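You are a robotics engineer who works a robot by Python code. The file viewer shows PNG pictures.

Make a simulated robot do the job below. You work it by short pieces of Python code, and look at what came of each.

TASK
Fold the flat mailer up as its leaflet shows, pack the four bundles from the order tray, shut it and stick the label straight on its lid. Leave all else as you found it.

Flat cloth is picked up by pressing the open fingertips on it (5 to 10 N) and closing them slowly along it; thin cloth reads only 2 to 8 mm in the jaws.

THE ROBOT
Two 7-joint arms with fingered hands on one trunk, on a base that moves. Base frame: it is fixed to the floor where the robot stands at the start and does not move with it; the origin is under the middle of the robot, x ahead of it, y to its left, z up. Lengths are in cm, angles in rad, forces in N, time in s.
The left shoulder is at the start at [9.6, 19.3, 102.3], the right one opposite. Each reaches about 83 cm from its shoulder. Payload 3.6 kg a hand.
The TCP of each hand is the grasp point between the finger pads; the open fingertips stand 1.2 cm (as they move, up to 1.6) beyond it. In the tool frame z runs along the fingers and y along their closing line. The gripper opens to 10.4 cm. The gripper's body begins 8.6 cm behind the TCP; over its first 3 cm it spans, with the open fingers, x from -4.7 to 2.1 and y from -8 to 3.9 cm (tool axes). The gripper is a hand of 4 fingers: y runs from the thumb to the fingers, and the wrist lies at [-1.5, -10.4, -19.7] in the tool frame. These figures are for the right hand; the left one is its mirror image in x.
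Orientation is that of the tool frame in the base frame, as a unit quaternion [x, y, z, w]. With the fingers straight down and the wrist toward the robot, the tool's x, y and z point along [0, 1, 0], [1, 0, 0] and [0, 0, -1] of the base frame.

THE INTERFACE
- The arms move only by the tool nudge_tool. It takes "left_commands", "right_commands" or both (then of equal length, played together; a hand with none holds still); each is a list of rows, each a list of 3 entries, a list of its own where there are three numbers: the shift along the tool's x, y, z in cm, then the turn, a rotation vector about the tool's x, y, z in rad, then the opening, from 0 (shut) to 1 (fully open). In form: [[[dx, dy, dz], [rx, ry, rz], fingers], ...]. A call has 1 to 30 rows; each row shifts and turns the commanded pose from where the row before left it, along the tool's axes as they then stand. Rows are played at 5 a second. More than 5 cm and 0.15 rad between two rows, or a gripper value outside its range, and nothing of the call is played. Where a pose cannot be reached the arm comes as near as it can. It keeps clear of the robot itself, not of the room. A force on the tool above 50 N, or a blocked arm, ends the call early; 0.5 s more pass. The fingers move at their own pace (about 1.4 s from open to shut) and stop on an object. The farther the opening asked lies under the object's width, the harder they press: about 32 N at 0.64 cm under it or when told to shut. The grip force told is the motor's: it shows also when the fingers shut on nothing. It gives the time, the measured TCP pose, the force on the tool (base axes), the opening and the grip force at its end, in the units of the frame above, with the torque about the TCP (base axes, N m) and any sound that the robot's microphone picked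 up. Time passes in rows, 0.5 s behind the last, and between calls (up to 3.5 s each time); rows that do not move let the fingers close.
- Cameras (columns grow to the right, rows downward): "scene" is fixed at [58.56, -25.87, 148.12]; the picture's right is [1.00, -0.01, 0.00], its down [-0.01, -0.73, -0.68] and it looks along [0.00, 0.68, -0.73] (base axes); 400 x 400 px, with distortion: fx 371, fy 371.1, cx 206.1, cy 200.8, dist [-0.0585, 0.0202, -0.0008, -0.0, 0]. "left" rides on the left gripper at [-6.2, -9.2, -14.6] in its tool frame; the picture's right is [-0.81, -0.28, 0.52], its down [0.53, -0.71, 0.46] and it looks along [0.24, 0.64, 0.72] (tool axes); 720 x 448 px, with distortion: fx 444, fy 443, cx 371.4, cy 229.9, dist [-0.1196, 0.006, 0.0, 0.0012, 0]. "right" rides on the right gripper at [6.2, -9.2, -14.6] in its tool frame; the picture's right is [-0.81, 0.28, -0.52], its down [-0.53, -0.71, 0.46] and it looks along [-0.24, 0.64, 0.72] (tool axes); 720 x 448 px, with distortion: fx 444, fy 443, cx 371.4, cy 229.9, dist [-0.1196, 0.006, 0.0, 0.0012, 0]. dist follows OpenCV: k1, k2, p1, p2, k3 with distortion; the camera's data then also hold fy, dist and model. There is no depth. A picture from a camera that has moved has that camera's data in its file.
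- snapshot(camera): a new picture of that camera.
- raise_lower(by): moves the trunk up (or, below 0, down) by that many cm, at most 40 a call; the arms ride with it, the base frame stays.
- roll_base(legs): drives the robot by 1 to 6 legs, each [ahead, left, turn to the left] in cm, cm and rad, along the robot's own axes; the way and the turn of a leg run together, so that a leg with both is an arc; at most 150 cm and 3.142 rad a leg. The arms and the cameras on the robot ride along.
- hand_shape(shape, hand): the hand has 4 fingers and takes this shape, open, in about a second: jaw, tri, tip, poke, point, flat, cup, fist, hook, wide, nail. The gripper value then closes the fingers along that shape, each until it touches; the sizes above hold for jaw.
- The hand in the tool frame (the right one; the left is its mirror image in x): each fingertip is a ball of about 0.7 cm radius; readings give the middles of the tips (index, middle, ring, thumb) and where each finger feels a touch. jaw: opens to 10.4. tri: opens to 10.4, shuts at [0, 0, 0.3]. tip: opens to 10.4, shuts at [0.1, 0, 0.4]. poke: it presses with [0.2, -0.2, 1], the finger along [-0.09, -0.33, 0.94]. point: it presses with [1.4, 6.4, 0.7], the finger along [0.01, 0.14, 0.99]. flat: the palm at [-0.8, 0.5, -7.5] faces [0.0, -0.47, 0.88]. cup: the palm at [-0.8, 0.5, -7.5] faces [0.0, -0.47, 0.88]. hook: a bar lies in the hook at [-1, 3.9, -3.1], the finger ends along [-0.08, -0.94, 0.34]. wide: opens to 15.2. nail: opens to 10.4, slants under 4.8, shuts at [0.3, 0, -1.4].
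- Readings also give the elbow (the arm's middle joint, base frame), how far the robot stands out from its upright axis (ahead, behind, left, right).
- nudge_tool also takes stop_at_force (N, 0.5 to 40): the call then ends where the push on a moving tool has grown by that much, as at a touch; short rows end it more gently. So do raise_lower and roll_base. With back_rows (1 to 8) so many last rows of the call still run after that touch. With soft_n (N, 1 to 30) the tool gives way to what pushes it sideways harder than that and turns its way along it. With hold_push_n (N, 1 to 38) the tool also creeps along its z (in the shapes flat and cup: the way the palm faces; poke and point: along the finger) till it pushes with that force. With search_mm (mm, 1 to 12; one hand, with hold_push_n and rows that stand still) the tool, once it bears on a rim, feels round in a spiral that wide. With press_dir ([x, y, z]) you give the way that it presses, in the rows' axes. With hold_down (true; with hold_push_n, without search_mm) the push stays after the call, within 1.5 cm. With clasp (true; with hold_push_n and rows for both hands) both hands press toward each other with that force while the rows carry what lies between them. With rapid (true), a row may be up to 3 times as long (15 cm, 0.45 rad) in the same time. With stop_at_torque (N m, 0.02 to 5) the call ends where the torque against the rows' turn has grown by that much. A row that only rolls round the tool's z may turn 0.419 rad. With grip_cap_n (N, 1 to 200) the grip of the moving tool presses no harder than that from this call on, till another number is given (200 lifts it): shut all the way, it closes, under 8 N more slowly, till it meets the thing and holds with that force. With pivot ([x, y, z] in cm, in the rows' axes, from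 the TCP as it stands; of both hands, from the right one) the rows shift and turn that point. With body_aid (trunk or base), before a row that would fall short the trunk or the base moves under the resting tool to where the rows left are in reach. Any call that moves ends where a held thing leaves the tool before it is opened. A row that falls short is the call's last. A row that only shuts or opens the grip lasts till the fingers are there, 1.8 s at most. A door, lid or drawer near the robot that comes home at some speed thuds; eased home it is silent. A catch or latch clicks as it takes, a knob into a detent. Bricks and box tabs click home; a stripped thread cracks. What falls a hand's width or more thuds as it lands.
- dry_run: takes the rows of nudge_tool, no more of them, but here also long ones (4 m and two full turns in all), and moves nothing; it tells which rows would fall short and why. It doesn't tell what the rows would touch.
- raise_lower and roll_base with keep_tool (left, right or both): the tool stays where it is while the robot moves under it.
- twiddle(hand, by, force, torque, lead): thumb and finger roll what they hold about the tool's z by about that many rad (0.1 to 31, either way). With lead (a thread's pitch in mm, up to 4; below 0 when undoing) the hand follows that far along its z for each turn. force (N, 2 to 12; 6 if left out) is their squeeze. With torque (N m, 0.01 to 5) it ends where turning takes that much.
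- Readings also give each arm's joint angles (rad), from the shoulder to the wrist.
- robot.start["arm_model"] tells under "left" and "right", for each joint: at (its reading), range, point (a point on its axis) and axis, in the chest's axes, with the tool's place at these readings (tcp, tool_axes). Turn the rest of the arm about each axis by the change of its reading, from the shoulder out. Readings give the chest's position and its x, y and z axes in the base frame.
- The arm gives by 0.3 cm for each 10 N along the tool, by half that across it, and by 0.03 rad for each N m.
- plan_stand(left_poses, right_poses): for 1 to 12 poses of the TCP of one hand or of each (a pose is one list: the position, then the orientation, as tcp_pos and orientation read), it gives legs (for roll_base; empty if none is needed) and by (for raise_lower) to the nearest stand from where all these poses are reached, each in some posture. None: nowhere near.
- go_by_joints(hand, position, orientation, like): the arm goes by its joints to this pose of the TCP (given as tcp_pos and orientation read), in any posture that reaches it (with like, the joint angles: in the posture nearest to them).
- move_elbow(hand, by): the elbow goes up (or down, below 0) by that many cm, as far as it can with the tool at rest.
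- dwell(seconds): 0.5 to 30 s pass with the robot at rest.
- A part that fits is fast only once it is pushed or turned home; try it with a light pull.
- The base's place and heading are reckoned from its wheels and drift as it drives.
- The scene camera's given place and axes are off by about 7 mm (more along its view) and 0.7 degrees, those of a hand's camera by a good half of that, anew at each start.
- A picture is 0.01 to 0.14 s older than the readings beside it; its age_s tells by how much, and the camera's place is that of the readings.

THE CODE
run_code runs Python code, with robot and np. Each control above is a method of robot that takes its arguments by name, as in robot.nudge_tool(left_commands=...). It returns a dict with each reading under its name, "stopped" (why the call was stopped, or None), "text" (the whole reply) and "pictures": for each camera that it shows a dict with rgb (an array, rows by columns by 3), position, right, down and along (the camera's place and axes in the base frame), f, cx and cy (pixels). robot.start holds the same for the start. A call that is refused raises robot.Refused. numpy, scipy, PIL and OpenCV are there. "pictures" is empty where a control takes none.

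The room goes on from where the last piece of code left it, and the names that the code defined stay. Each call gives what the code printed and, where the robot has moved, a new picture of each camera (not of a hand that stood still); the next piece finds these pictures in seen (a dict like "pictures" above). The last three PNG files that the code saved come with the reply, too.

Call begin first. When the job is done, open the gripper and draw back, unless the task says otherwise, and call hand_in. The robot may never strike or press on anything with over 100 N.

Request:
begin()

```text
The code runs in /workdir/runs/start0.
time_s: 0.0
left_tcp_pos: [38.97, 42.56, 97.77]
left_orientation: [0.707, 0.707, -0.001, 0.0]
left_contact_force: [0.7, 0.5, -0.5]
left_torque: [-0.02, -0.06, 0.02]
left_gripper_width: 10.35
left_grasp_force: 0.0
left_shape: jaw
left_fingertips: [[-0.65, 5.88, 0.24], [1.09, 6.01, 0.35], [2.9, 6.0, -0.02], [-0.03, -5.94, 0.24]]
left_joint angles: [0.489, 1.292, 0.97, 2.108, 1.48, -1.798, 0.311]
left_elbow: [10.45, 49.92, 95.9]
right_tcp_pos: [44.84, 7.87, 98.16]
right_orientation: [0.707, 0.707, -0.001, 0.0]
right_contact_force: [-0.2, 0.7, 0.3]
right_torque: [-0.02, -0.01, 0.02]
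right_gripper_width: 10.37
right_grasp_force: 0.1
right_shape: jaw
right_fingertips: [[0.55, 5.74, 0.26], [-1.05, 5.84, 0.36], [-2.78, 5.96, 0.04], [0.03, -5.96, 0.24]]
right_joint angles: [2.374, 0.113, -1.189, 1.927, 1.192, -2.011, 1.634]
right_elbow: [40.35, -20.11, 108.42]
trunk travel left (down, up): [-25.0, 28.6]
robot x, y, heading: [0.03, 0.13, 0.002]
stands out: [52.4, 29.2, 56.4, 26.9]
chest position: [7.96, -0.02, 103.42]
chest axes: [[0.8012, 0.0, -0.5984], [0.0, 1.0, 0.0], [0.5984, 0.0, 0.8012]]
at 0 s; pictures: scene, right, left
```

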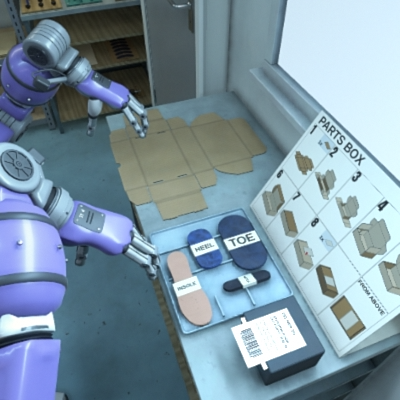

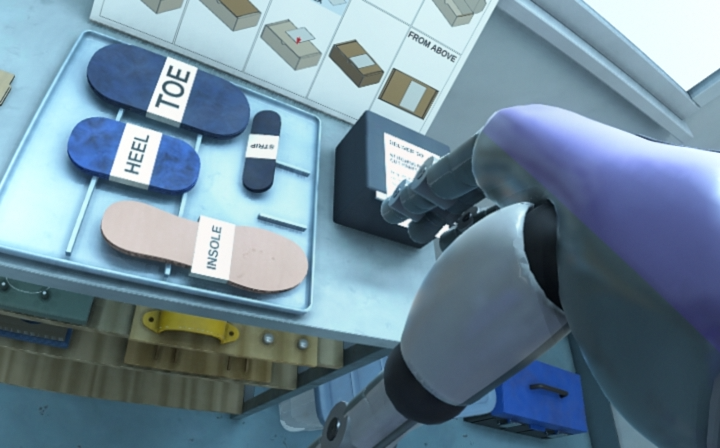

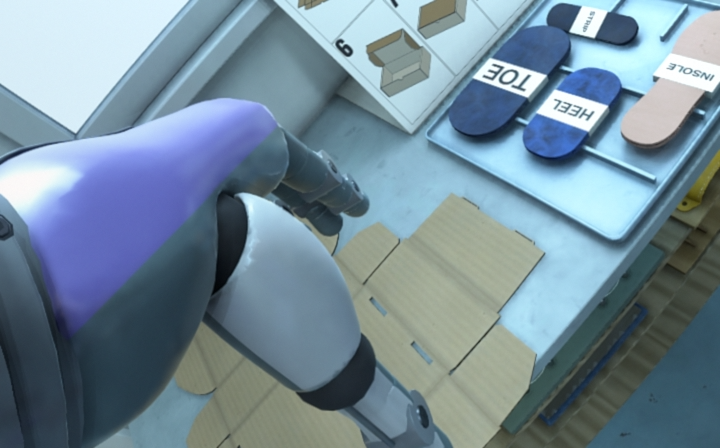

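```python
import numpy as np, cv2, json
from PIL import Image
print(robot.start.keys())
for k,v in robot.start['pictures'].items():
    print(k,{a:(b if a!='rgb' else b.shape) for a,b in v.items()})
print(robot.start['arm_model'])
im=robot.start['pictures']['scene']['rgb']
Image.fromarray(im).resize((1400,1400),Image.LANCZOS).save('scene_big.png')
import os; print(os.listdir('.'))
```

```text
dict_keys(['stopped', 'text', 'time_s', 'left_tcp_pos', 'left_orientation', 'left_contact_force', 'left_torque', 'left_gripper_width', 'left_grasp_force', 'left_shape', 'left_fingertips', 'left_joint angles', 'left_elbow', 'right_tcp_pos', 'right_orientation', 'right_contact_force', 'right_torque', 'right_gripper_width', 'right_grasp_force', 'right_shape', 'right_fingertips', 'right_joint angles', 'right_elbow', 'trunk travel left (down, up)', 'robot x, y, heading', 'stands out', 'chest position', 'chest axes', 'pictures', 'arm_model'])
scene {'position': array([ 58.56, -25.87, 148.12]), 'right': array([ 1.    , -0.0072,  0.    ]), 'down': array([-0.0053, -0.7293, -0.6842]), 'along': array([ 0.0049,  0.6842, -0.7293]), 'f': 371.0, 'cx': 206.1, 'cy': 200.8, 'fy': 371.1, 'dist': array([-0.0585,  0.0202, -0.0008, -0.    ,  0.    ]), 'model': 'radial', 'age_s': 0.019, 'rgb': (400, 400, 3)}
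right {'position': array([ 35.52,  14.38, 112.74]), 'right': array([ 0.275, -0.81 ,  0.518]), 'down': array([-0.7126, -0.5333, -0.4558]), 'along': array([ 0.6454, -0.2438, -0.7239]), 'f': 444.0, 'cx': 371.4, 'cy': 229.9, 'fy': 443.0, 'dist': array([-0.1196,  0.006 ,  0.    ,  0.0012,  0.    ]), 'model': 'radial', 'age_s': 0.021, 'rgb': (448, 720, 3)}
left {'position': array([ 29.92,  36.38, 112.25]), 'right': array([-0.2741, -0.8108, -0.5172]), 'down': array([-0.7139,  0.5319, -0.4556]), 'along': array([ 0.6444,  0.2443, -0.7246]), 'f': 444.0, 'cx': 371.4, 'cy': 229.9, 'fy': 443.0, 'dist': array([-0.1196,  0.006 ,  0.    ,  0.0012,  0.    ]), 'model': 'radial', 'age_s': 0.053, 'rgb': (448, 720, 3)}
{'left': {'at': [0.48817, 1.29207, 0.97005, 2.10818, 1.47917, -1.79804, 0.30997], 'range': [[-1.15192, 2.96706], [-0.40143, 2.56563], [-2.56563, 2.56563], [0.03491, 2.51327], [-2.86234, 2.86234], [-2.00713, 2.00713], [-3.00197, 3.00197]], 'point': [[2.0, 12.46, 0.0], [2.0, 19.26, 0.0], [3.21, 28.26, -2.27], [6.4, 49.92, -4.76], [7.31, 49.93, 4.86], [8.16, 44.11, 23.54], [13.44, 44.11, 22.0]], 'axis': [[0.0, -1.0, 0.0], [0.8832, 0.0, 0.4691], [-0.129, -0.9614, 0.243], [0.9834, -0.1555, -0.0931], [-0.0433, 0.2972, -0.9538], [-0.0853, -0.9523, -0.2929], [-0.9601, 0.0, 0.2798]], 'slides': [False, False, False, False, False, False, False], 'tcp': [28.33, 42.61, 13.98], 'tool_axes': [[0.0, 1.0, 0.0], [0.8012, 0.0, 0.5984], [0.5984, 0.0, -0.8012]]}, 'right': {'at': [2.37365, 0.11327, -1.18857, 1.92754, 1.19119, -2.00992, 1.63433], 'range': [[-1.15192, 2.96706], [-0.40143, 2.56563], [-2.56563, 2.56563], [0.03491, 2.51327], [-2.86234, 2.86234], [-2.00713, 2.00713], [-3.00197, 3.00197]], 'point': [[2.0, -12.46, 0.0], [2.0, -19.26, 0.0], [8.46, -20.32, 6.69], [22.96, -20.1, 23.28], [20.74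, -11.14, 26.16], [12.43, 6.55, 27.41], [17.71, 6.55, 25.87]], 'axis': [[0.0, -1.0, 0.0], [0.7193, 0.0, -0.6947], [0.6902, -0.113, 0.7147], [-0.6967, -0.3707, 0.6142], [-0.4242, 0.9033, 0.0639], [0.2792, 0.0633, 0.9581], [0.9601, 0.0, -0.2798]], 'slides': [False, False, False, False, False, False, False], 'tcp': [32.6, 8.05, 17.86], 'tool_axes': [[0.0001, 1.0, 0.0001], [0.8012, -0.0001, 0.5984], [0.5984, 0.0, -0.8012]]}}
['now.json', '.link', '.new', '.mark', '.shown', 'printed.txt', 'scene_big.png', 'pics']
at 0 s; pictures: scene_big.png
```

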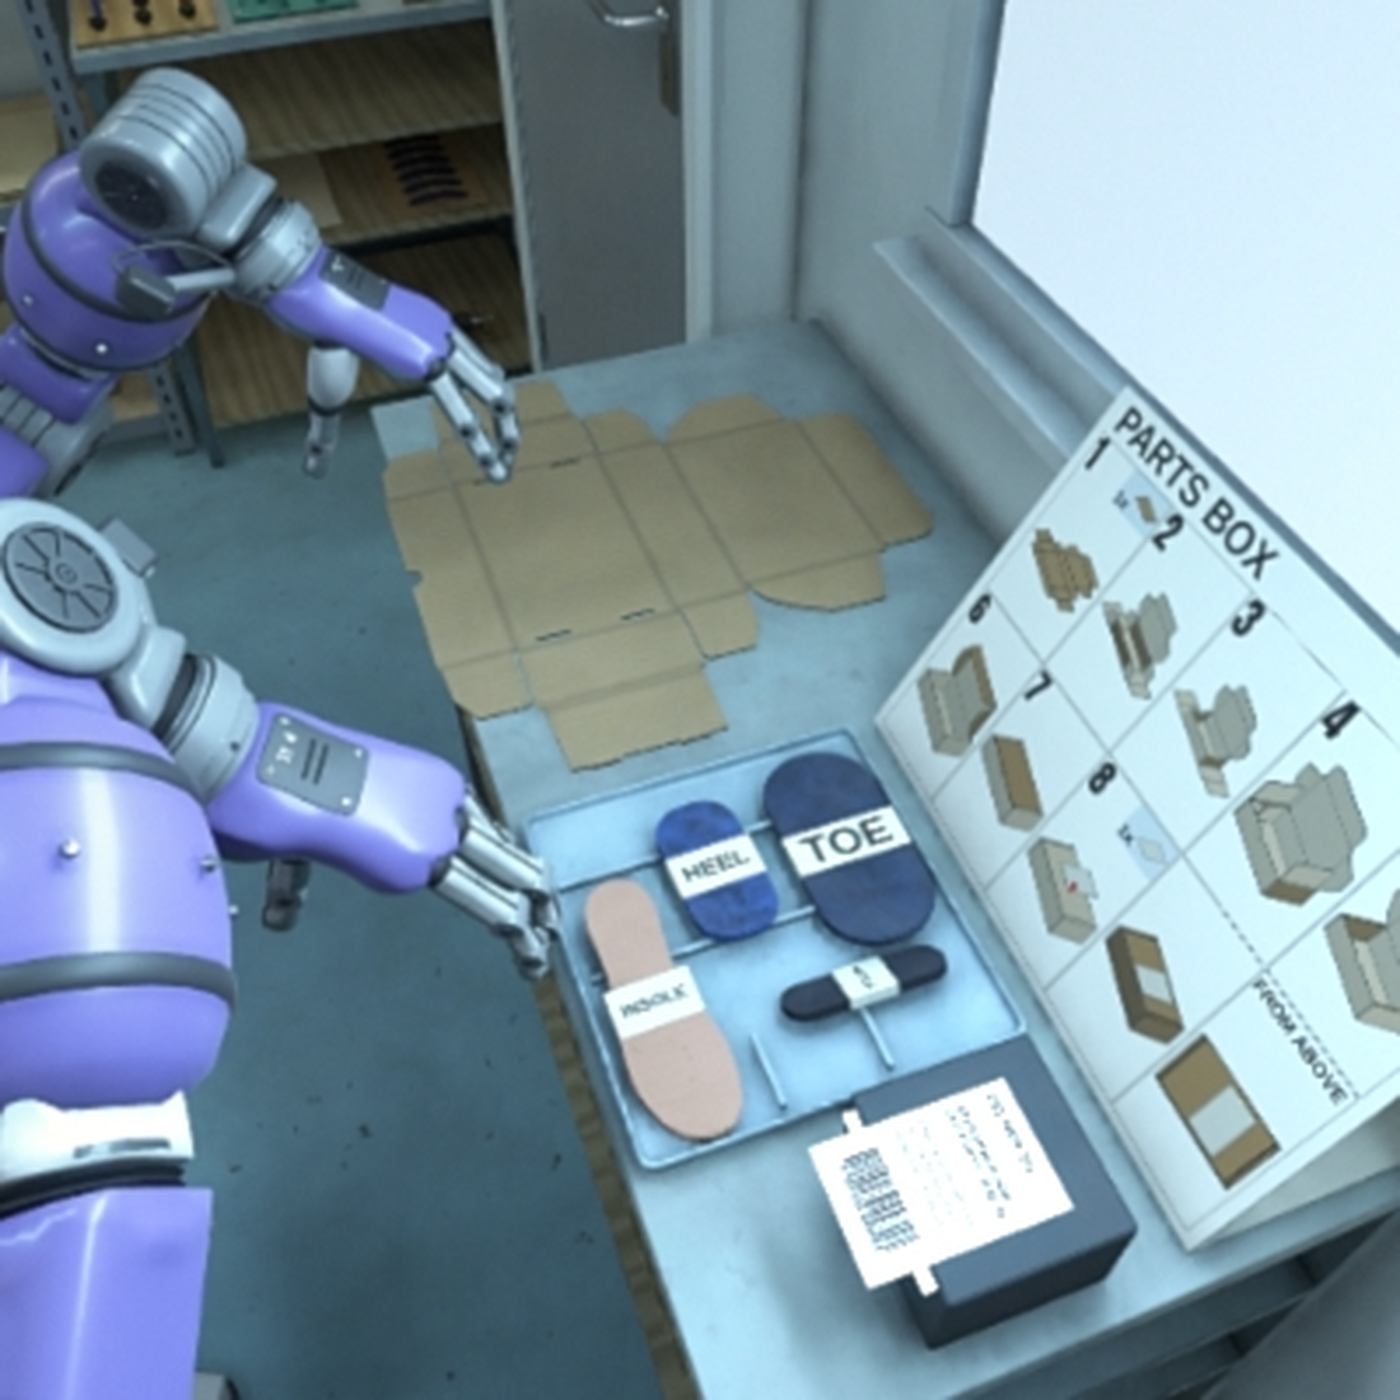

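```python
lib = r'''
import numpy as np, cv2
from PIL import Image, ImageDraw
from scipy.spatial.transform import Rotation as Rot, Slerp
np.set_printoptions(precision=2,suppress=True,linewidth=160)
def K_(c): return np.array([[c['f'],0,c['cx']],[0,c.get('fy',c['f']),c['cy']],[0,0,1.]])
def Rc_(c):
    M=np.array([c['right'],c['down'],c['along']],float)
    u,s,vt=np.linalg.svd(M); return u@vt
def proj(c,P):
    P=np.atleast_2d(np.array(P,float)); q=(P-c['position'])@Rc_(c).T
    x=q[:,0]/q[:,2]; y=q[:,1]/q[:,2]; k1,k2,p1,p2,k3=c['dist']; r2=x*x+y*y
    f=1+k1*r2+k2*r2*r2+k3*r2**3
    xd=x*f+2*p1*x*y+p2*(r2+2*x*x); yd=y*f+p1*(r2+2*y*y)+2*p2*x*y
    uv=np.stack([xd*c['f']+c['cx'],yd*c.get('fy',c['f'])+c['cy']],1)
    uv[(q[:,2]<0.5)|(r2>2.2)]=-1e4
    return uv
def ray(c,uv):
    uv=np.array(uv,float).reshape(-1,1,2)
    n=cv2.undistortPointsIter(uv,K_(c),np.array(c['dist'],float),None,None,(3,50,1e-9)).reshape(-1,2)
    d=np.c_[n,np.ones(len(n))]@Rc_(c); return d/np.linalg.norm(d,axis=1,keepdims=True)
def onz(c,uv,z):
    d=ray(c,uv); t=(z-c['position'][2])/d[:,2]; return c['position']+d*t[:,None]
def onplane(c,uv,p0,n):
    d=ray(c,uv); n=np.array(n,float); t=((np.array(p0)-c['position'])@n)/(d@n); return c['position']+d*t[:,None]
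def tri(*obs):
    A=np.zeros((3,3)); b=np.zeros(3); L=[]
    for c,uv in obs:
        d=ray(c,uv)[0]; M=np.eye(3)-np.outer(d,d); A+=M; b+=M@c['position']; L.append((M,c['position']))
    p=np.linalg.solve(A,b); return p,np.array([np.linalg.norm(M@(p-o)) for M,o in L])
def ortho(c,z,x0,x1,y0,y1,s=20,grid=5,name=None):
    # top view, x up, y to the left
    W=int((y1-y0)*s); H=int((x1-x0)*s)
    yy=y1-(np.arange(W)+.5)/s; xx=x1-(np.arange(H)+.5)/s
    Y,X=np.meshgrid(yy,xx); uv=proj(c,np.c_[X.ravel(),Y.ravel(),np.full(X.size,z)]).astype(np.float32)
    im=cv2.remap(np.ascontiguousarray(c['rgb']),uv[:,0].reshape(H,W),uv[:,1].reshape(H,W),cv2.INTER_CUBIC)
    if grid:
        o=im.copy()
        for x in np.arange(np.ceil(x0/grid)*grid,x1,grid):
            v=int(round((x1-x)*s-.5)); cv2.line(o,(0,v),(W,v),(255,0,0),1); cv2.putText(im,'%g'%x,(2,v-2),0,0.45,(255,255,0),1);cv2.putText(o,'%g'%x,(2,v-2),0,0.45,(255,255,0),1)
        for y in np.arange(np.ceil(y0/grid)*grid,y1,grid):
            u=int(round((y1-y)*s-.5)); cv2.line(o,(u,0),(u,H),(255,0,0),1); cv2.putText(im,'%g'%y,(u+2,12),0,0.45,(255,255,0),1);cv2.putText(o,'%g'%y,(u+2,12),0,0.45,(255,255,0),1)
        im=cv2.addWeighted(im,.7,o,.3,0)
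    if name: Image.fromarray(im).save(name)
    return im
def crop(c,u0,v0,u1,v1,s=4,name='crop.png',grid=20,pts=None,lines=None):
    im=c['rgb'] if isinstance(c,dict) else c
    o=cv2.resize(np.ascontiguousarray(im[v0:v1,u0:u1]),None,fx=s,fy=s,interpolation=cv2.INTER_CUBIC)
    T=lambda uv:(int(round((uv[0]-u0+.5)*s-.5)),int(round((uv[1]-v0+.5)*s-.5)))
    if grid:
        for u in range(-(-u0//grid)*grid,u1,grid):
            x=T((u,0))[0]; cv2.line(o,(x,0),(x,8),(255,0,0),1); cv2.putText(o,str(u),(x-10,20),0,0.4,(255,0,0),1)
            for v in range(-(-v0//grid)*grid,v1,grid): cv2.circle(o,T((u,v)),1,(255,0,0),-1)
        for v in range(-(-v0//grid)*grid,v1,grid):
            y=T((0,v))[1]; cv2.line(o,(0,y),(8,y),(255,0,0),1); cv2.putText(o,str(v),(10,y+4),0,0.4,(255,0,0),1)
    if pts is not None:
        for uv in proj(c,pts): cv2.circle(o,T(uv),3,(0,255,0),1)
    if lines is not None:
        for a,b in lines:
            uv=proj(c,np.linspace(a,b,12))
            for i in range(11):
                if uv[i,0]>-5e3 and uv[i+1,0]>-5e3: cv2.line(o,T(uv[i]),T(uv[i+1]),(0,255,0),1,cv2.LINE_AA)
    if name: Image.fromarray(o).save(name)
    return o
'''
open('lib.py','w').write(lib); exec(lib)
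P0=robot.start['pictures']
sc,rc,lc=P0['scene'],P0['right'],P0['left']
print(tri((sc,(573/3.5,770/3.5)),(lc,(545,254))))
print(tri((sc,(727/3.5,728/3.5)),(lc,(451,194))))
print(tri((sc,(875/3.5,720/3.5)),(lc,(412,134))))
print(tri((sc,(1190/3.5,1250/3.5)),(rc,(424,134))))
print(tri((sc,(783/3.5,1108/3.5)),(rc,(305,226))))
print(tri((sc,(1125/3.5,388/3.5)),(lc,(412,134))))
```

```text
(array([48.33, 34.55, 76.74]), array([0.01, 0.01]))
(array([59.54, 38.79, 76.65]), array([0.16, 0.16]))
(array([70.49, 39.16, 76.94]), array([0.07, 0.07]))
(array([84.42,  0.19, 78.79]), array([1.19, 1.19]))
(array([62.67,  8.83, 76.81]), array([0.4, 0.4]))
(array([76.36, 42.6 , 90.36]), array([14.39, 14.39]))
at 0 s; pictures: none, as the robot has not moved
```

```python
ortho(sc,76.6,30,105,-10,105,s=12,name='o.png');
```

```text
at 0 s; pictures: o.png
```

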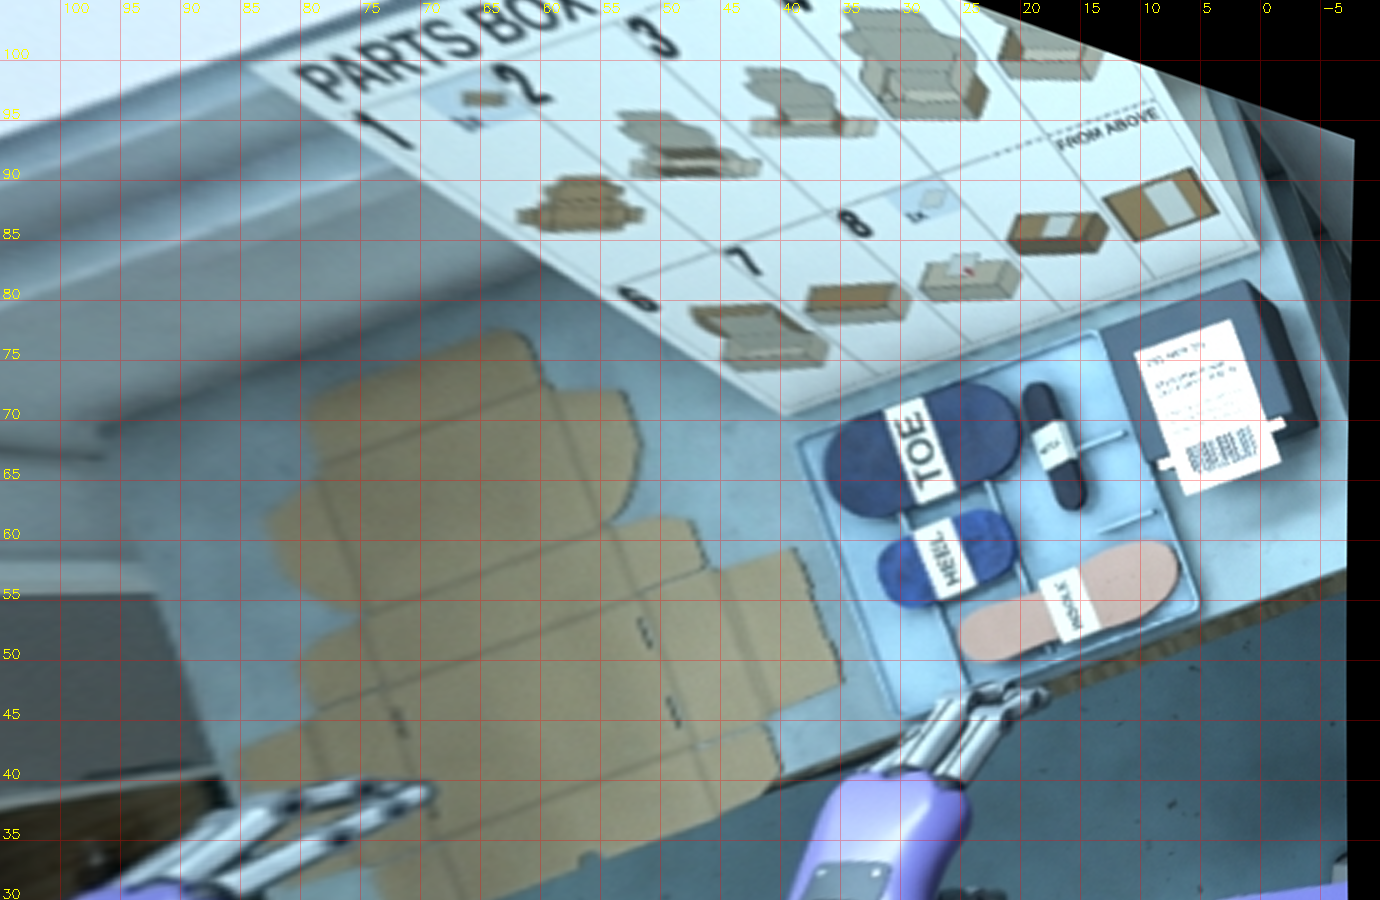

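```python
lib2 = r'''
S=dict(robot.start); PIC={}; LOG=[]
def upd(r):
    for k,v in r.items():
        if k!='pictures': S[k]=v
    for k,v in (r.get('pictures') or {}).items(): PIC[k]=v
    LOG.append({k:v for k,v in r.items() if k!='pictures'})
    return r
def pose(h): return np.array(S[h+'_tcp_pos'],float),Rot.from_quat(S[h+'_orientation']).as_matrix()
GR={'left':1.0,'right':1.0}
def rv(R): return Rot.from_matrix(R).as_rotvec()
def RV(v): return Rot.from_rotvec(np.array(v,float)).as_matrix()
def Rz(a): return RV([0,0,a])
def Ry(a): return RV([0,a,0])
def Rx(a): return RV([a,0,0])
def unit(v): v=np.array(v,float); return v/np.linalg.norm(v)
def Q(R): return Rot.from_matrix(R).as_quat().tolist()
def frame(z,y):
    z=unit(z); y=np.array(y,float); y=unit(y-z*(y@z)); return np.c_[np.cross(y,z),y,z]
DOWN=frame([0,0,-1],[1,0,0])
def interp(a,b,n):
    (p0,R0),(p1,R1)=a,b; w=rv(R0.T@R1)
    return [(p0+(np.array(p1)-p0)*t,R0@RV(w*t)) for t in np.arange(1,n+1)/n]
def nsteps(a,b,step,rstep):
    return max(1,int(np.ceil(np.linalg.norm(np.array(b[0])-a[0])/step-1e-6)),int(np.ceil(np.linalg.norm(rv(a[1].T@b[1]))/rstep-1e-6)))
def torows(start,path,g):
    rows=[]; p,R=start
    gs=g if hasattr(g,'__len__') else [g]*len(path)
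    for (p1,R1),gg in zip(path,gs):
        rows.append([(R.T@(np.array(p1)-p)).tolist(),rv(R.T@R1).tolist(),float(gg)]); p,R=np.array(p1),R1
    return rows
def brief(r,hs=('left','right')):
    s='t=%.1f stop=%s'%(r['time_s'],r['stopped'])
    for h in hs:
        s+='\n  %s p=%s F=%s T=%s w=%.2f gf=%.1f'%(h,np.array(r[h+'_tcp_pos']),np.array(r[h+'_contact_force']),np.array(r[h+'_torque']),r[h+'_gripper_width'],r[h+'_grasp_force'])
    std=('time_s','left_','right_','trunk travel','robot x','stands out','chest ')
    for l in r['text'].split('\n'):
        if l.strip() and not l.startswith(std): s+='\n  ! '+l
        elif 'touch' in l or 'mean' in l: s+='\n  ! '+l
    print(s)
def dry(h,*targets,g=None):
    rows=torows(pose(h),targets,GR[h] if g is None else g)
    r=robot.dry_run(**{h+'_commands':rows}); return r['text']
def snap(*cams):
    for c in cams:
        r=robot.snapshot(camera=c)
        for k,v in r['pictures'].items(): PIC[k]=v
    return PIC[cams[0]]
CAMP={'right':np.array([6.2,-9.2,-14.6]),'left':np.array([-6.2,-9.2,-14.6])}
CAMR={h:Rot.from_quat(robot.start[h+'_orientation']).as_matrix().T@Rc_(robot.start['pictures'][h]).T for h in ('left','right')}
def camat(h,p,R):
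    c=dict(robot.start['pictures'][h]); M=R@CAMR[h]
    c.update(position=p+R@CAMP[h],right=M[:,0],down=M[:,1],along=M[:,2]); return c
'''
open('lib2.py','w').write(lib2); exec(lib2)
upd(robot.start)
A=np.array([70.5,39.2,76.8]); B=onz(sc,[(1190/3.5,1250/3.5)],76.8)[0]; print(B)
e=unit(B-A); TL=onplane(sc,[(1125/3.5,388/3.5)],A,e)[0]; print(TL, np.linalg.norm(TL-A), np.degrees(np.arctan2(e[0],-e[1])))
upv=unit(TL-A); nrm=np.cross(e,upv); print(nrm)
C=(A+B)/2+(TL-A)/2; print(C)
print(CAMR)
```

```text
[84.35 -0.16 76.8 ]
[ 84.59  44.16 102.35] 29.592391549460263 19.390069621066477
[-0.81 -0.29  0.5 ]
[84.47 22.   89.57]
{'left': array([[-0.81,  0.53,  0.25],
       [-0.27, -0.71,  0.65],
       [ 0.52,  0.46,  0.72]]), 'right': array([[-0.81, -0.53, -0.24],
       [ 0.27, -0.71,  0.65],
       [-0.52,  0.46,  0.72]])}
at 0 s; pictures: none, as the robot has not moved
```

```python
lib3 = r'''
CMD={'left':None,'right':None}
def play(paths,grips=None,quiet=False,**kw):
    # paths: {hand:[(p,R),...]} absolute poses, one per row; split into calls of 30 rows
    n=max(len(v) for v in paths.values()); allrows={}
    for h,pa in paths.items():
        pa=list(pa)+[pa[-1]]*(n-len(pa))
        g=(grips or {}).get(h,GR[h]); g=list(g)+[g[-1]]*(n-len(g)) if hasattr(g,'__len__') else [g]*n
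        allrows[h]=torows(cur(h),pa,g); paths[h]=pa; GR[h]=g[-1]
    for i in range(0,n,30):
        r=upd(robot.nudge_tool(**{h+'_commands':v[i:i+30] for h,v in allrows.items()},**kw))
        if r['stopped']: break
    if not quiet:
        brief(r,tuple(paths))
        for h,pa in paths.items():
            p,R=pose(h); print('  %s err p=%s r=%s q=%s'%(h,p-pa[-1][0],np.round(rv(R@pa[-1][1].T),3),np.array(S[h+'_joint angles'])))
    return r
def cur(h): return pose(h)
def mkpath(h,targets,step,rstep,start=None):
    a=start or cur(h); pa=[]
    for t in targets:
        p=a[0] if t[0] is None else np.array(t[0],float); R=a[1] if t[1] is None else t[1]
        pa+=interp(a,(p,R),nsteps(a,(p,R),step,rstep)); a=(p,R)
    return pa
def mv(h,*targets,g=None,step=3.0,rstep=0.12,hold=0,**kw):
    pa=mkpath(h,targets,step,rstep); pa+=[pa[-1]]*hold
    return play({h:pa},None if g is None else {h:g},**kw)
def mv2(lt,rt,gl=None,gr=None,step=3.0,rstep=0.12,**kw):
    a,b=cur('left'),cur('right'); L=[];R_=[]
    for l,r in zip(lt,rt):
        l=(a[0] if l[0] is None else np.array(l[0],float),a[1] if l[1] is None else l[1]); r=(b[0] if r[0] is None else np.array(r[0],float),b[1] if r[1] is None else r[1])
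        n=max(nsteps(a,l,step,rstep),nsteps(b,r,step,rstep)); L+=interp(a,l,n); R_+=interp(b,r,n); a,b=l,r
    g={}
    if gl is not None: g['left']=gl
    if gr is not None: g['right']=gr
    return play({'left':L,'right':R_},g,**kw)
def grip(h,g,**kw):
    GR[h]=g; r=upd(robot.nudge_tool(**{h+'_commands':[[[0,0,0],[0,0,0],g]]},**kw)); brief(r,(h,)); return r
def shape(h,s):
    r=upd(robot.hand_shape(shape=s,hand=h)); GR[h]=1.0; print(h,s,r['stopped'],r[h+'_fingertips']); return r
def tips(h):
    p,R=pose(h); return p+np.array(S[h+'_fingertips'])@R.T
'''
open('lib3.py','w').write(lib3); exec(lib3)
R1=Rz(0.17)@Ry(-0.45)@DOWN
camp=C+nrm*33+np.array([0,-4,0])
p1=camp-R1@CAMP['right']; print(p1)
print(proj(camat('right',p1,R1),[A,B,TL,TL+B-A]))
print(dry('right',(p1,R1)))
```

```text
[73.07  4.91 97.08]
[[-10000.   -10000.  ]
 [   300.      433.06]
 [-10000.   -10000.  ]
 [   451.43    129.28]]
every row is in reach
right fingertips at the last pose, as now bent (base frame): [[78.2, 6.6, 99.5], [78.6, 4.9, 99.4], [78.7, 3.2, 99.8], [67.9, 4.2, 94.5]]
at 0 s; pictures: scene
```

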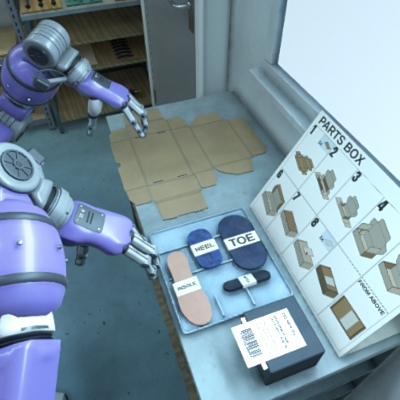

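```python
R1=Rz(0.35)@Ry(-0.45)@DOWN
camp=C+nrm*36+np.array([0,-3,0])
p1=camp-R1@CAMP['right']; print(p1)
print(proj(camat('right',p1,R1),[A,B,TL,TL+B-A]))
print(dry('right',(p1,R1)))
mv('right',(p1,R1));
```

```text
[71.03  7.87 98.6 ]
[[-96.44 215.33]
 [340.89 470.17]
 [116.19 -85.33]
 [504.98 191.67]]
every row is in reach
right fingertips at the last pose, as now bent (base frame): [[75.8, 10.4, 101.0], [76.5, 8.9, 100.9], [76.9, 7.2, 101.3], [66.1, 6.3, 96.0]]
t=2.3 stop=None
  right p=[71.17  7.97 98.84] F=[-0.5 -0.2  0.3] T=[0.   0.   0.01] w=10.38 gf=0.1
  ! right joints allow a turn about the tool's z of: [1.396, -1.396]
  right err p=[0.14 0.1  0.24] r=[-0. -0.  0.] q=[ 2.34  0.25 -1.44  1.37  0.82 -1.01  0.97]
at 2 s; pictures: scene, right
```

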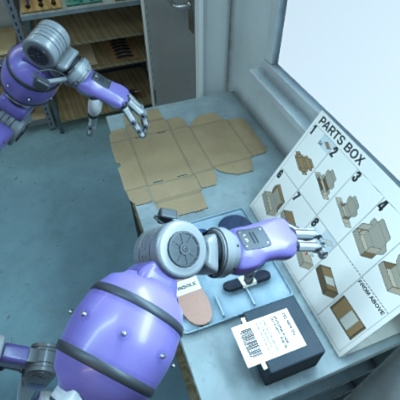

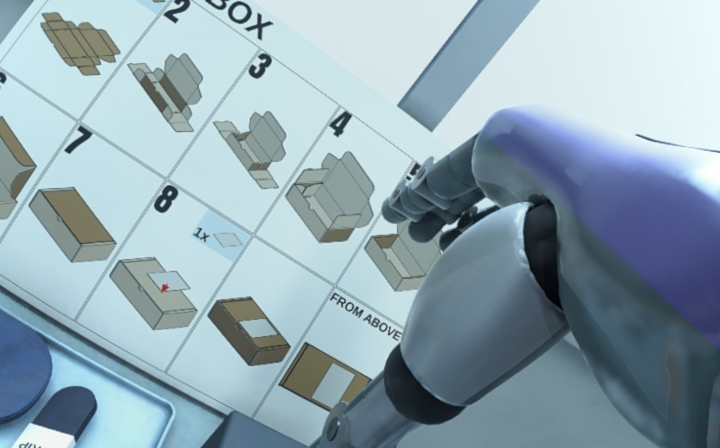

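```python
def rect(c,O,ex,ey,w,h,s,name=None,x0=0,y0=0):
    X,Y=np.meshgrid(x0+(np.arange(int(w*s))+.5)/s,y0+(np.arange(int(h*s))+.5)/s)
    uv=proj(c,O+X.reshape(-1,1)*ex+Y.reshape(-1,1)*ey).astype(np.float32)
    im=cv2.remap(np.ascontiguousarray(c['rgb']),uv[:,0].reshape(X.shape),uv[:,1].reshape(X.shape),cv2.INTER_LANCZOS4)
    if name: Image.fromarray(im).save(name)
    return im
L1=snap('right')
R2=Rz(0.0)@Ry(-0.5)@DOWN
camp=C+nrm*30+e*8+upv*3
p2=camp-R2@CAMP['right']; print(p2, (p2+R2@[0,7,1]-C)@nrm)
mv('right',(p2,R2)); L2=snap('right')
rect(L1,TL,e,-upv,44,31,32,'l1.png',-1,-1); rect(L2,TL,e,-upv,24,31,45,'l2.png',20,-1);
```

```text
[79.2   0.16 98.9 ] 11.11974940554244
t=3.6 stop=None
  right p=[79.01  0.52 98.63] F=[-0.5 -0.2  0.6] T=[-0.01  0.02 -0.03] w=10.38 gf=0.1
  ! right joints allow a turn about the tool's z of: [0.698, -1.047]
  right err p=[-0.19  0.36 -0.27] r=[0.01 0.   0.  ] q=[ 2.32  0.17 -1.45  1.05  0.65 -1.06  1.08]
at 4 s; pictures: scene, right, l1.png, l2.png
```

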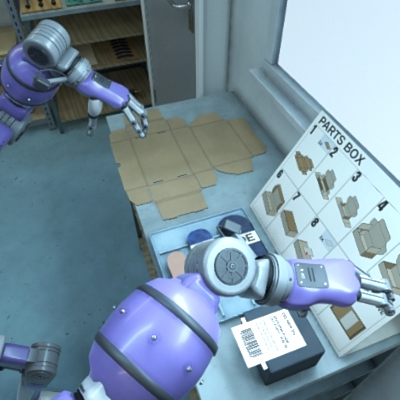

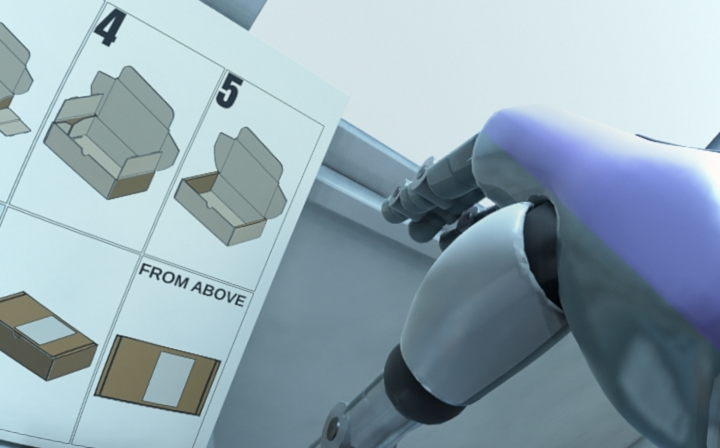

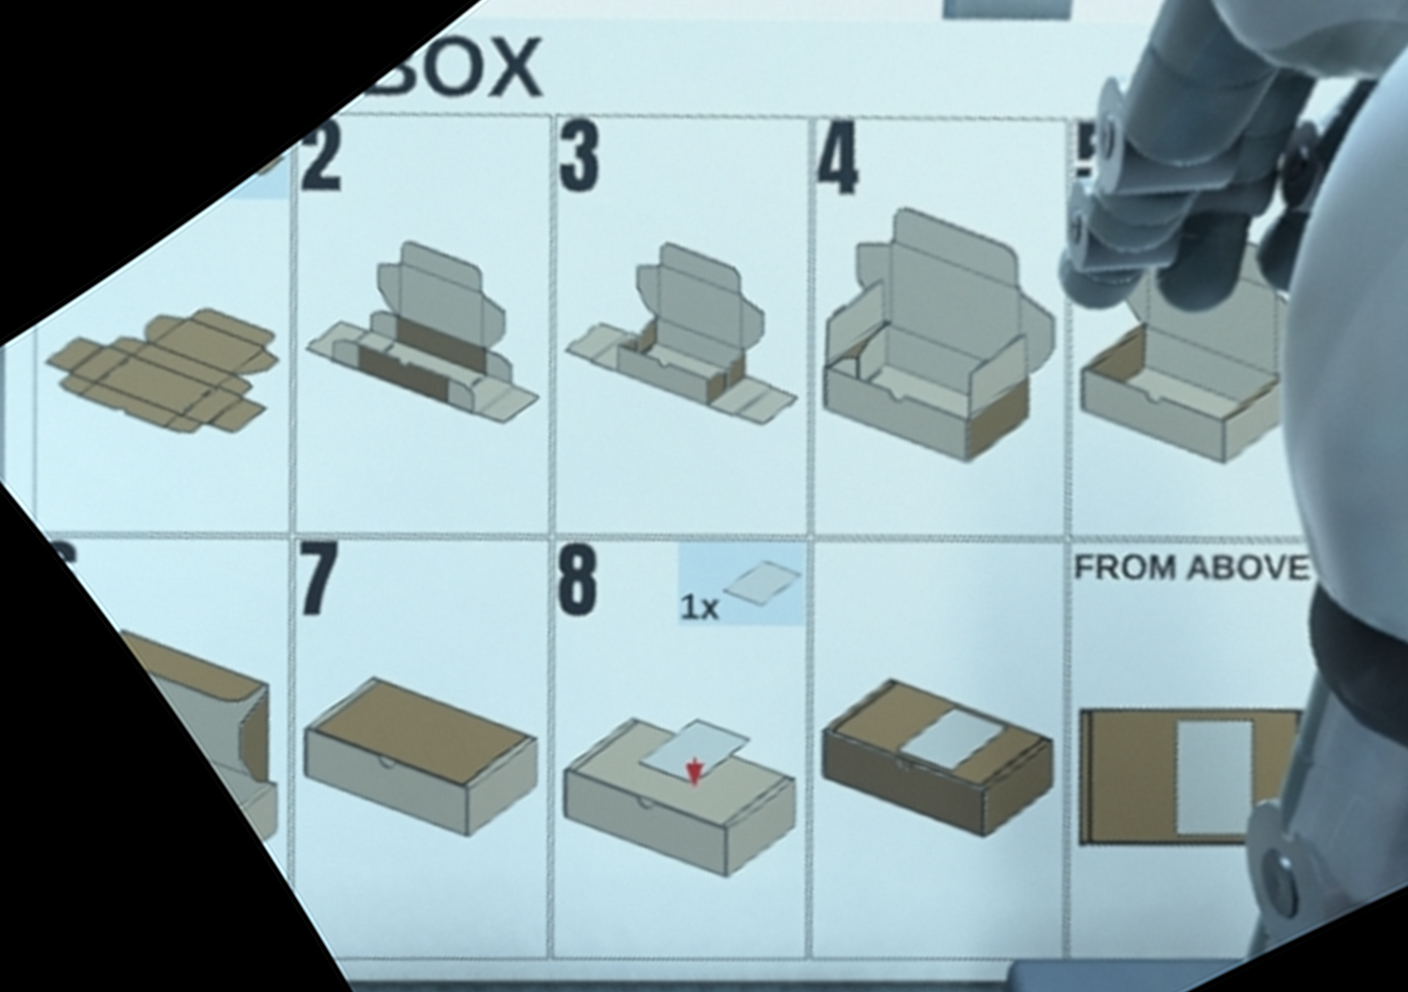

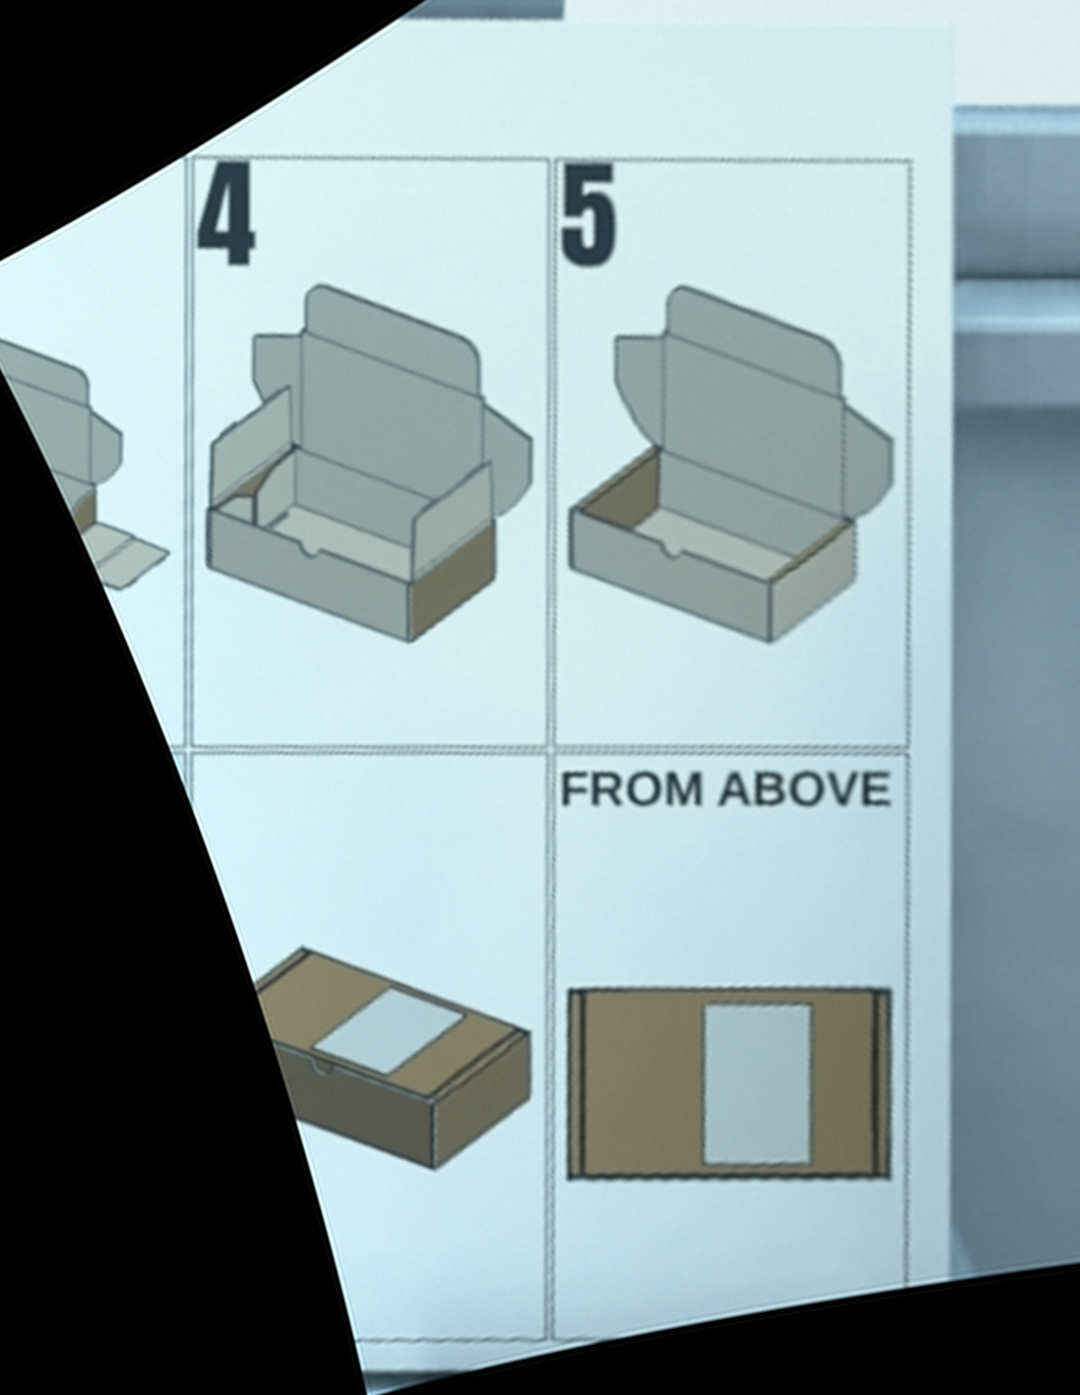

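```python
R2=Rz(0.5)@Ry(-0.35)@DOWN
camp=C+nrm*30-e*6+upv*1
p2=camp-R2@CAMP['right']; print(p2, (p2+R2@[0,7,1]-C)@nrm)
print(dry('right',(p1,R1),(p2,R2)))
mv('right',(p1,R1),(p2,R2)); L3=snap('right')
rect(L3,TL,e,-upv,27,31,45,'l2.png',-1,-1);
```

```text
[73.48 20.33 95.02] 7.022348470029121
every row is in reach
right fingertips at the last pose, as now bent (base frame): [[78.2, 23.2, 96.8], [79.1, 21.8, 96.7], [79.8, 20.2, 97.1], [68.8, 17.5, 92.8]]
t=5.8 stop=None
  right p=[73.74 19.99 95.16] F=[-0.1 -0.6  1. ] T=[0.01 0.08 0.05] w=10.38 gf=0.0
  ! right joints allow a turn about the tool's z of: [0.349, -0.175]
  right err p=[ 0.26 -0.34  0.14] r=[-0.01 -0.   -0.  ] q=[ 2.34 -0.24 -1.44  0.61  1.13 -0.81  0.5 ]
at 6 s; pictures: scene, right, l2.png
```

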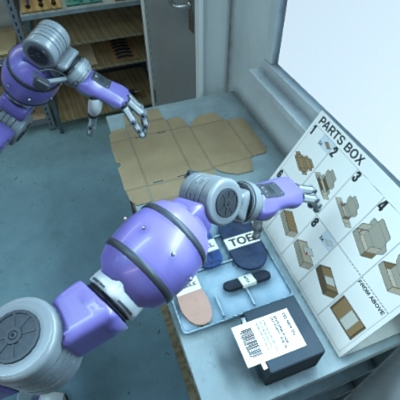

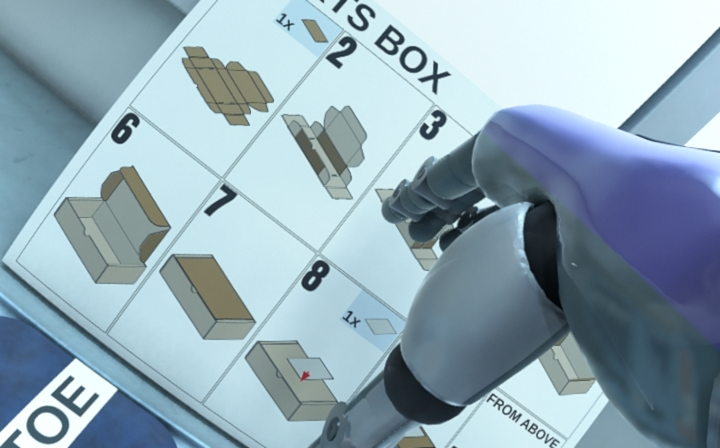

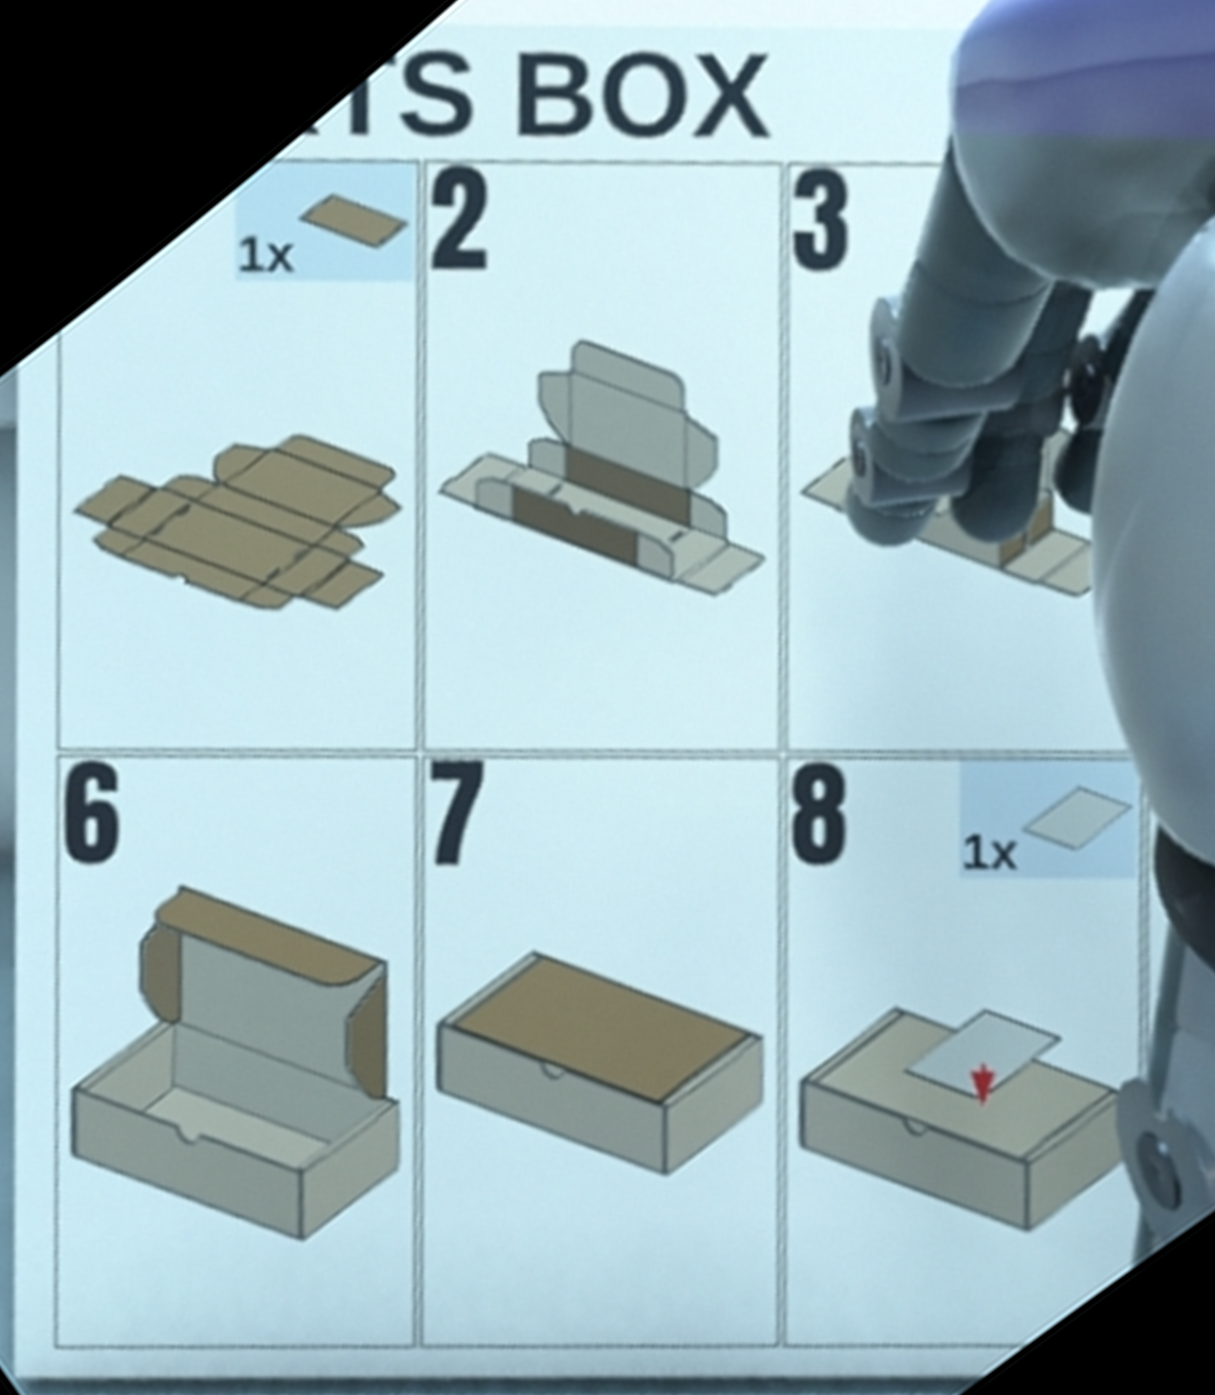

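```python
TH=np.radians(19.4); RT=Rz(TH)
mv('right',(p1,R1),([62,-10,99],RT@DOWN)); D1=snap('right')
Image.fromarray(D1['rgb']).save('d1.png')
mv('right',([52,-10,93],RT@Ry(-0.3)@DOWN)); D2=snap('right')
```

```text
t=8.7 stop=None
  right p=[61.64 -9.95 98.67] F=[ 0.   0.1 -0.5] T=[ 0.01 -0.01  0.  ] w=10.38 gf=0.0
  ! right joints allow a turn about the tool's z of: [2.094, -1.571]
  right err p=[-0.36  0.05 -0.33] r=[ 0.   -0.01 -0.  ] q=[ 2.46  0.67 -1.42  1.62  1.4  -1.34  0.65]
t=9.9 stop=None
  right p=[ 52.05 -10.21  92.86] F=[-1.  -0.2 -0.4] T=[-0.04  0.02 -0.01] w=10.38 gf=0.0
  ! right joints allow a turn about the tool's z of: [1.92, -3.84]
  right err p=[ 0.05 -0.21 -0.14] r=[ 0. -0. -0.] q=[ 2.35  1.   -1.45  2.34  0.95 -1.2   1.13]
at 10 s; pictures: scene, right, d1.png
```

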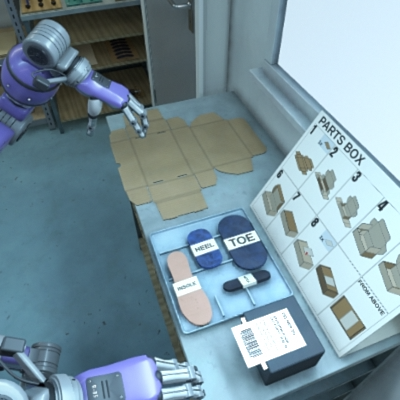

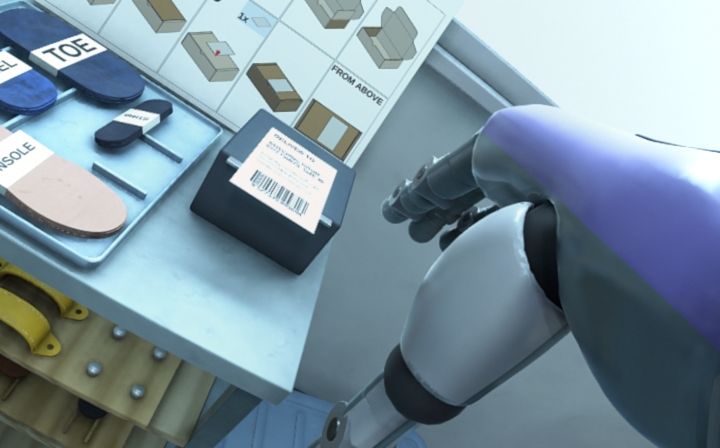

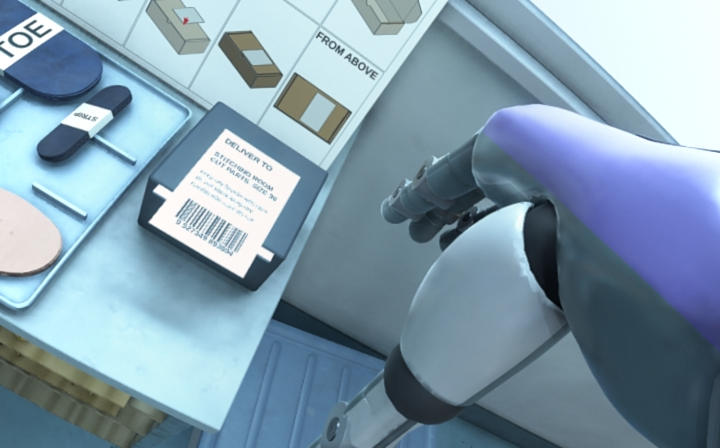

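```python
mv('right',([45,-25,100],DOWN))
r=upd(robot.roll_base(legs=[[0,0,TH],[5,41.6,0]])); print(r['text'])
```

```text
t=11.6 stop=None
  right p=[ 45.37 -24.88 100.23] F=[ 0.5  0.4 -0.4] T=[ 0.01 -0.02  0.01] w=10.38 gf=0.1
  ! right joints allow a turn about the tool's z of: [0.873, -2.618]
  right err p=[0.37 0.12 0.23] r=[-0.   -0.    0.01] q=[ 2.64  1.26 -1.33  2.22  1.53 -1.63  0.95]
time_s: 16.8
left_tcp_pos: [12.52, 95.71, 97.62]
left_orientation: [0.574, 0.819, -0.002, 0.001]
left_contact_force: [-0.2, 0.1, -0.7]
left_torque: [-0.04, 0.02, 0.02]
left_gripper_width: 10.35
left_grasp_force: 0.0
left_shape: jaw
left_fingertips: [[-0.65, 5.88, 0.24], [1.09, 6.01, 0.35], [2.9, 6.0, -0.02], [-0.03, -5.94, 0.24]]
left_joint angles: [0.494, 1.307, 0.983, 2.1, 1.494, -1.805, 0.314]
left_elbow: [-16.93, 92.86, 95.75]
right_tcp_pos: [41.54, 34.42, 100.37]
right_orientation: [0.571, 0.821, -0.001, 0.003]
right_contact_force: [-0.7, -0.6, -0.1]
right_torque: [-0.01, 0.01, 0.01]
right_gripper_width: 10.38
right_grasp_force: 0.0
right_shape: jaw
right_fingertips: [[0.55, 5.74, 0.26], [-1.05, 5.84, 0.36], [-2.78, 5.96, 0.04], [0.03, -5.96, 0.24]]
right_joint angles: [2.637, 1.257, -1.332, 2.22, 1.529, -1.63, 0.946]
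right_elbow: [26.12, 4.18, 107.44]
trunk travel left (down, up): [-24.4, 29.3]
robot x, y, heading: [-9.26, 42.28, 0.353]
stands out: [53.0, 29.2, 56.5, 54.8]
chest position: [-1.93, 45.07, 102.66]
chest axes: [[0.7495, 0.2727, -0.6032], [-0.3423, 0.9396, -0.0006], [0.5666, 0.2069, 0.7976]]
at 17 s; pictures: scene, right, left
```

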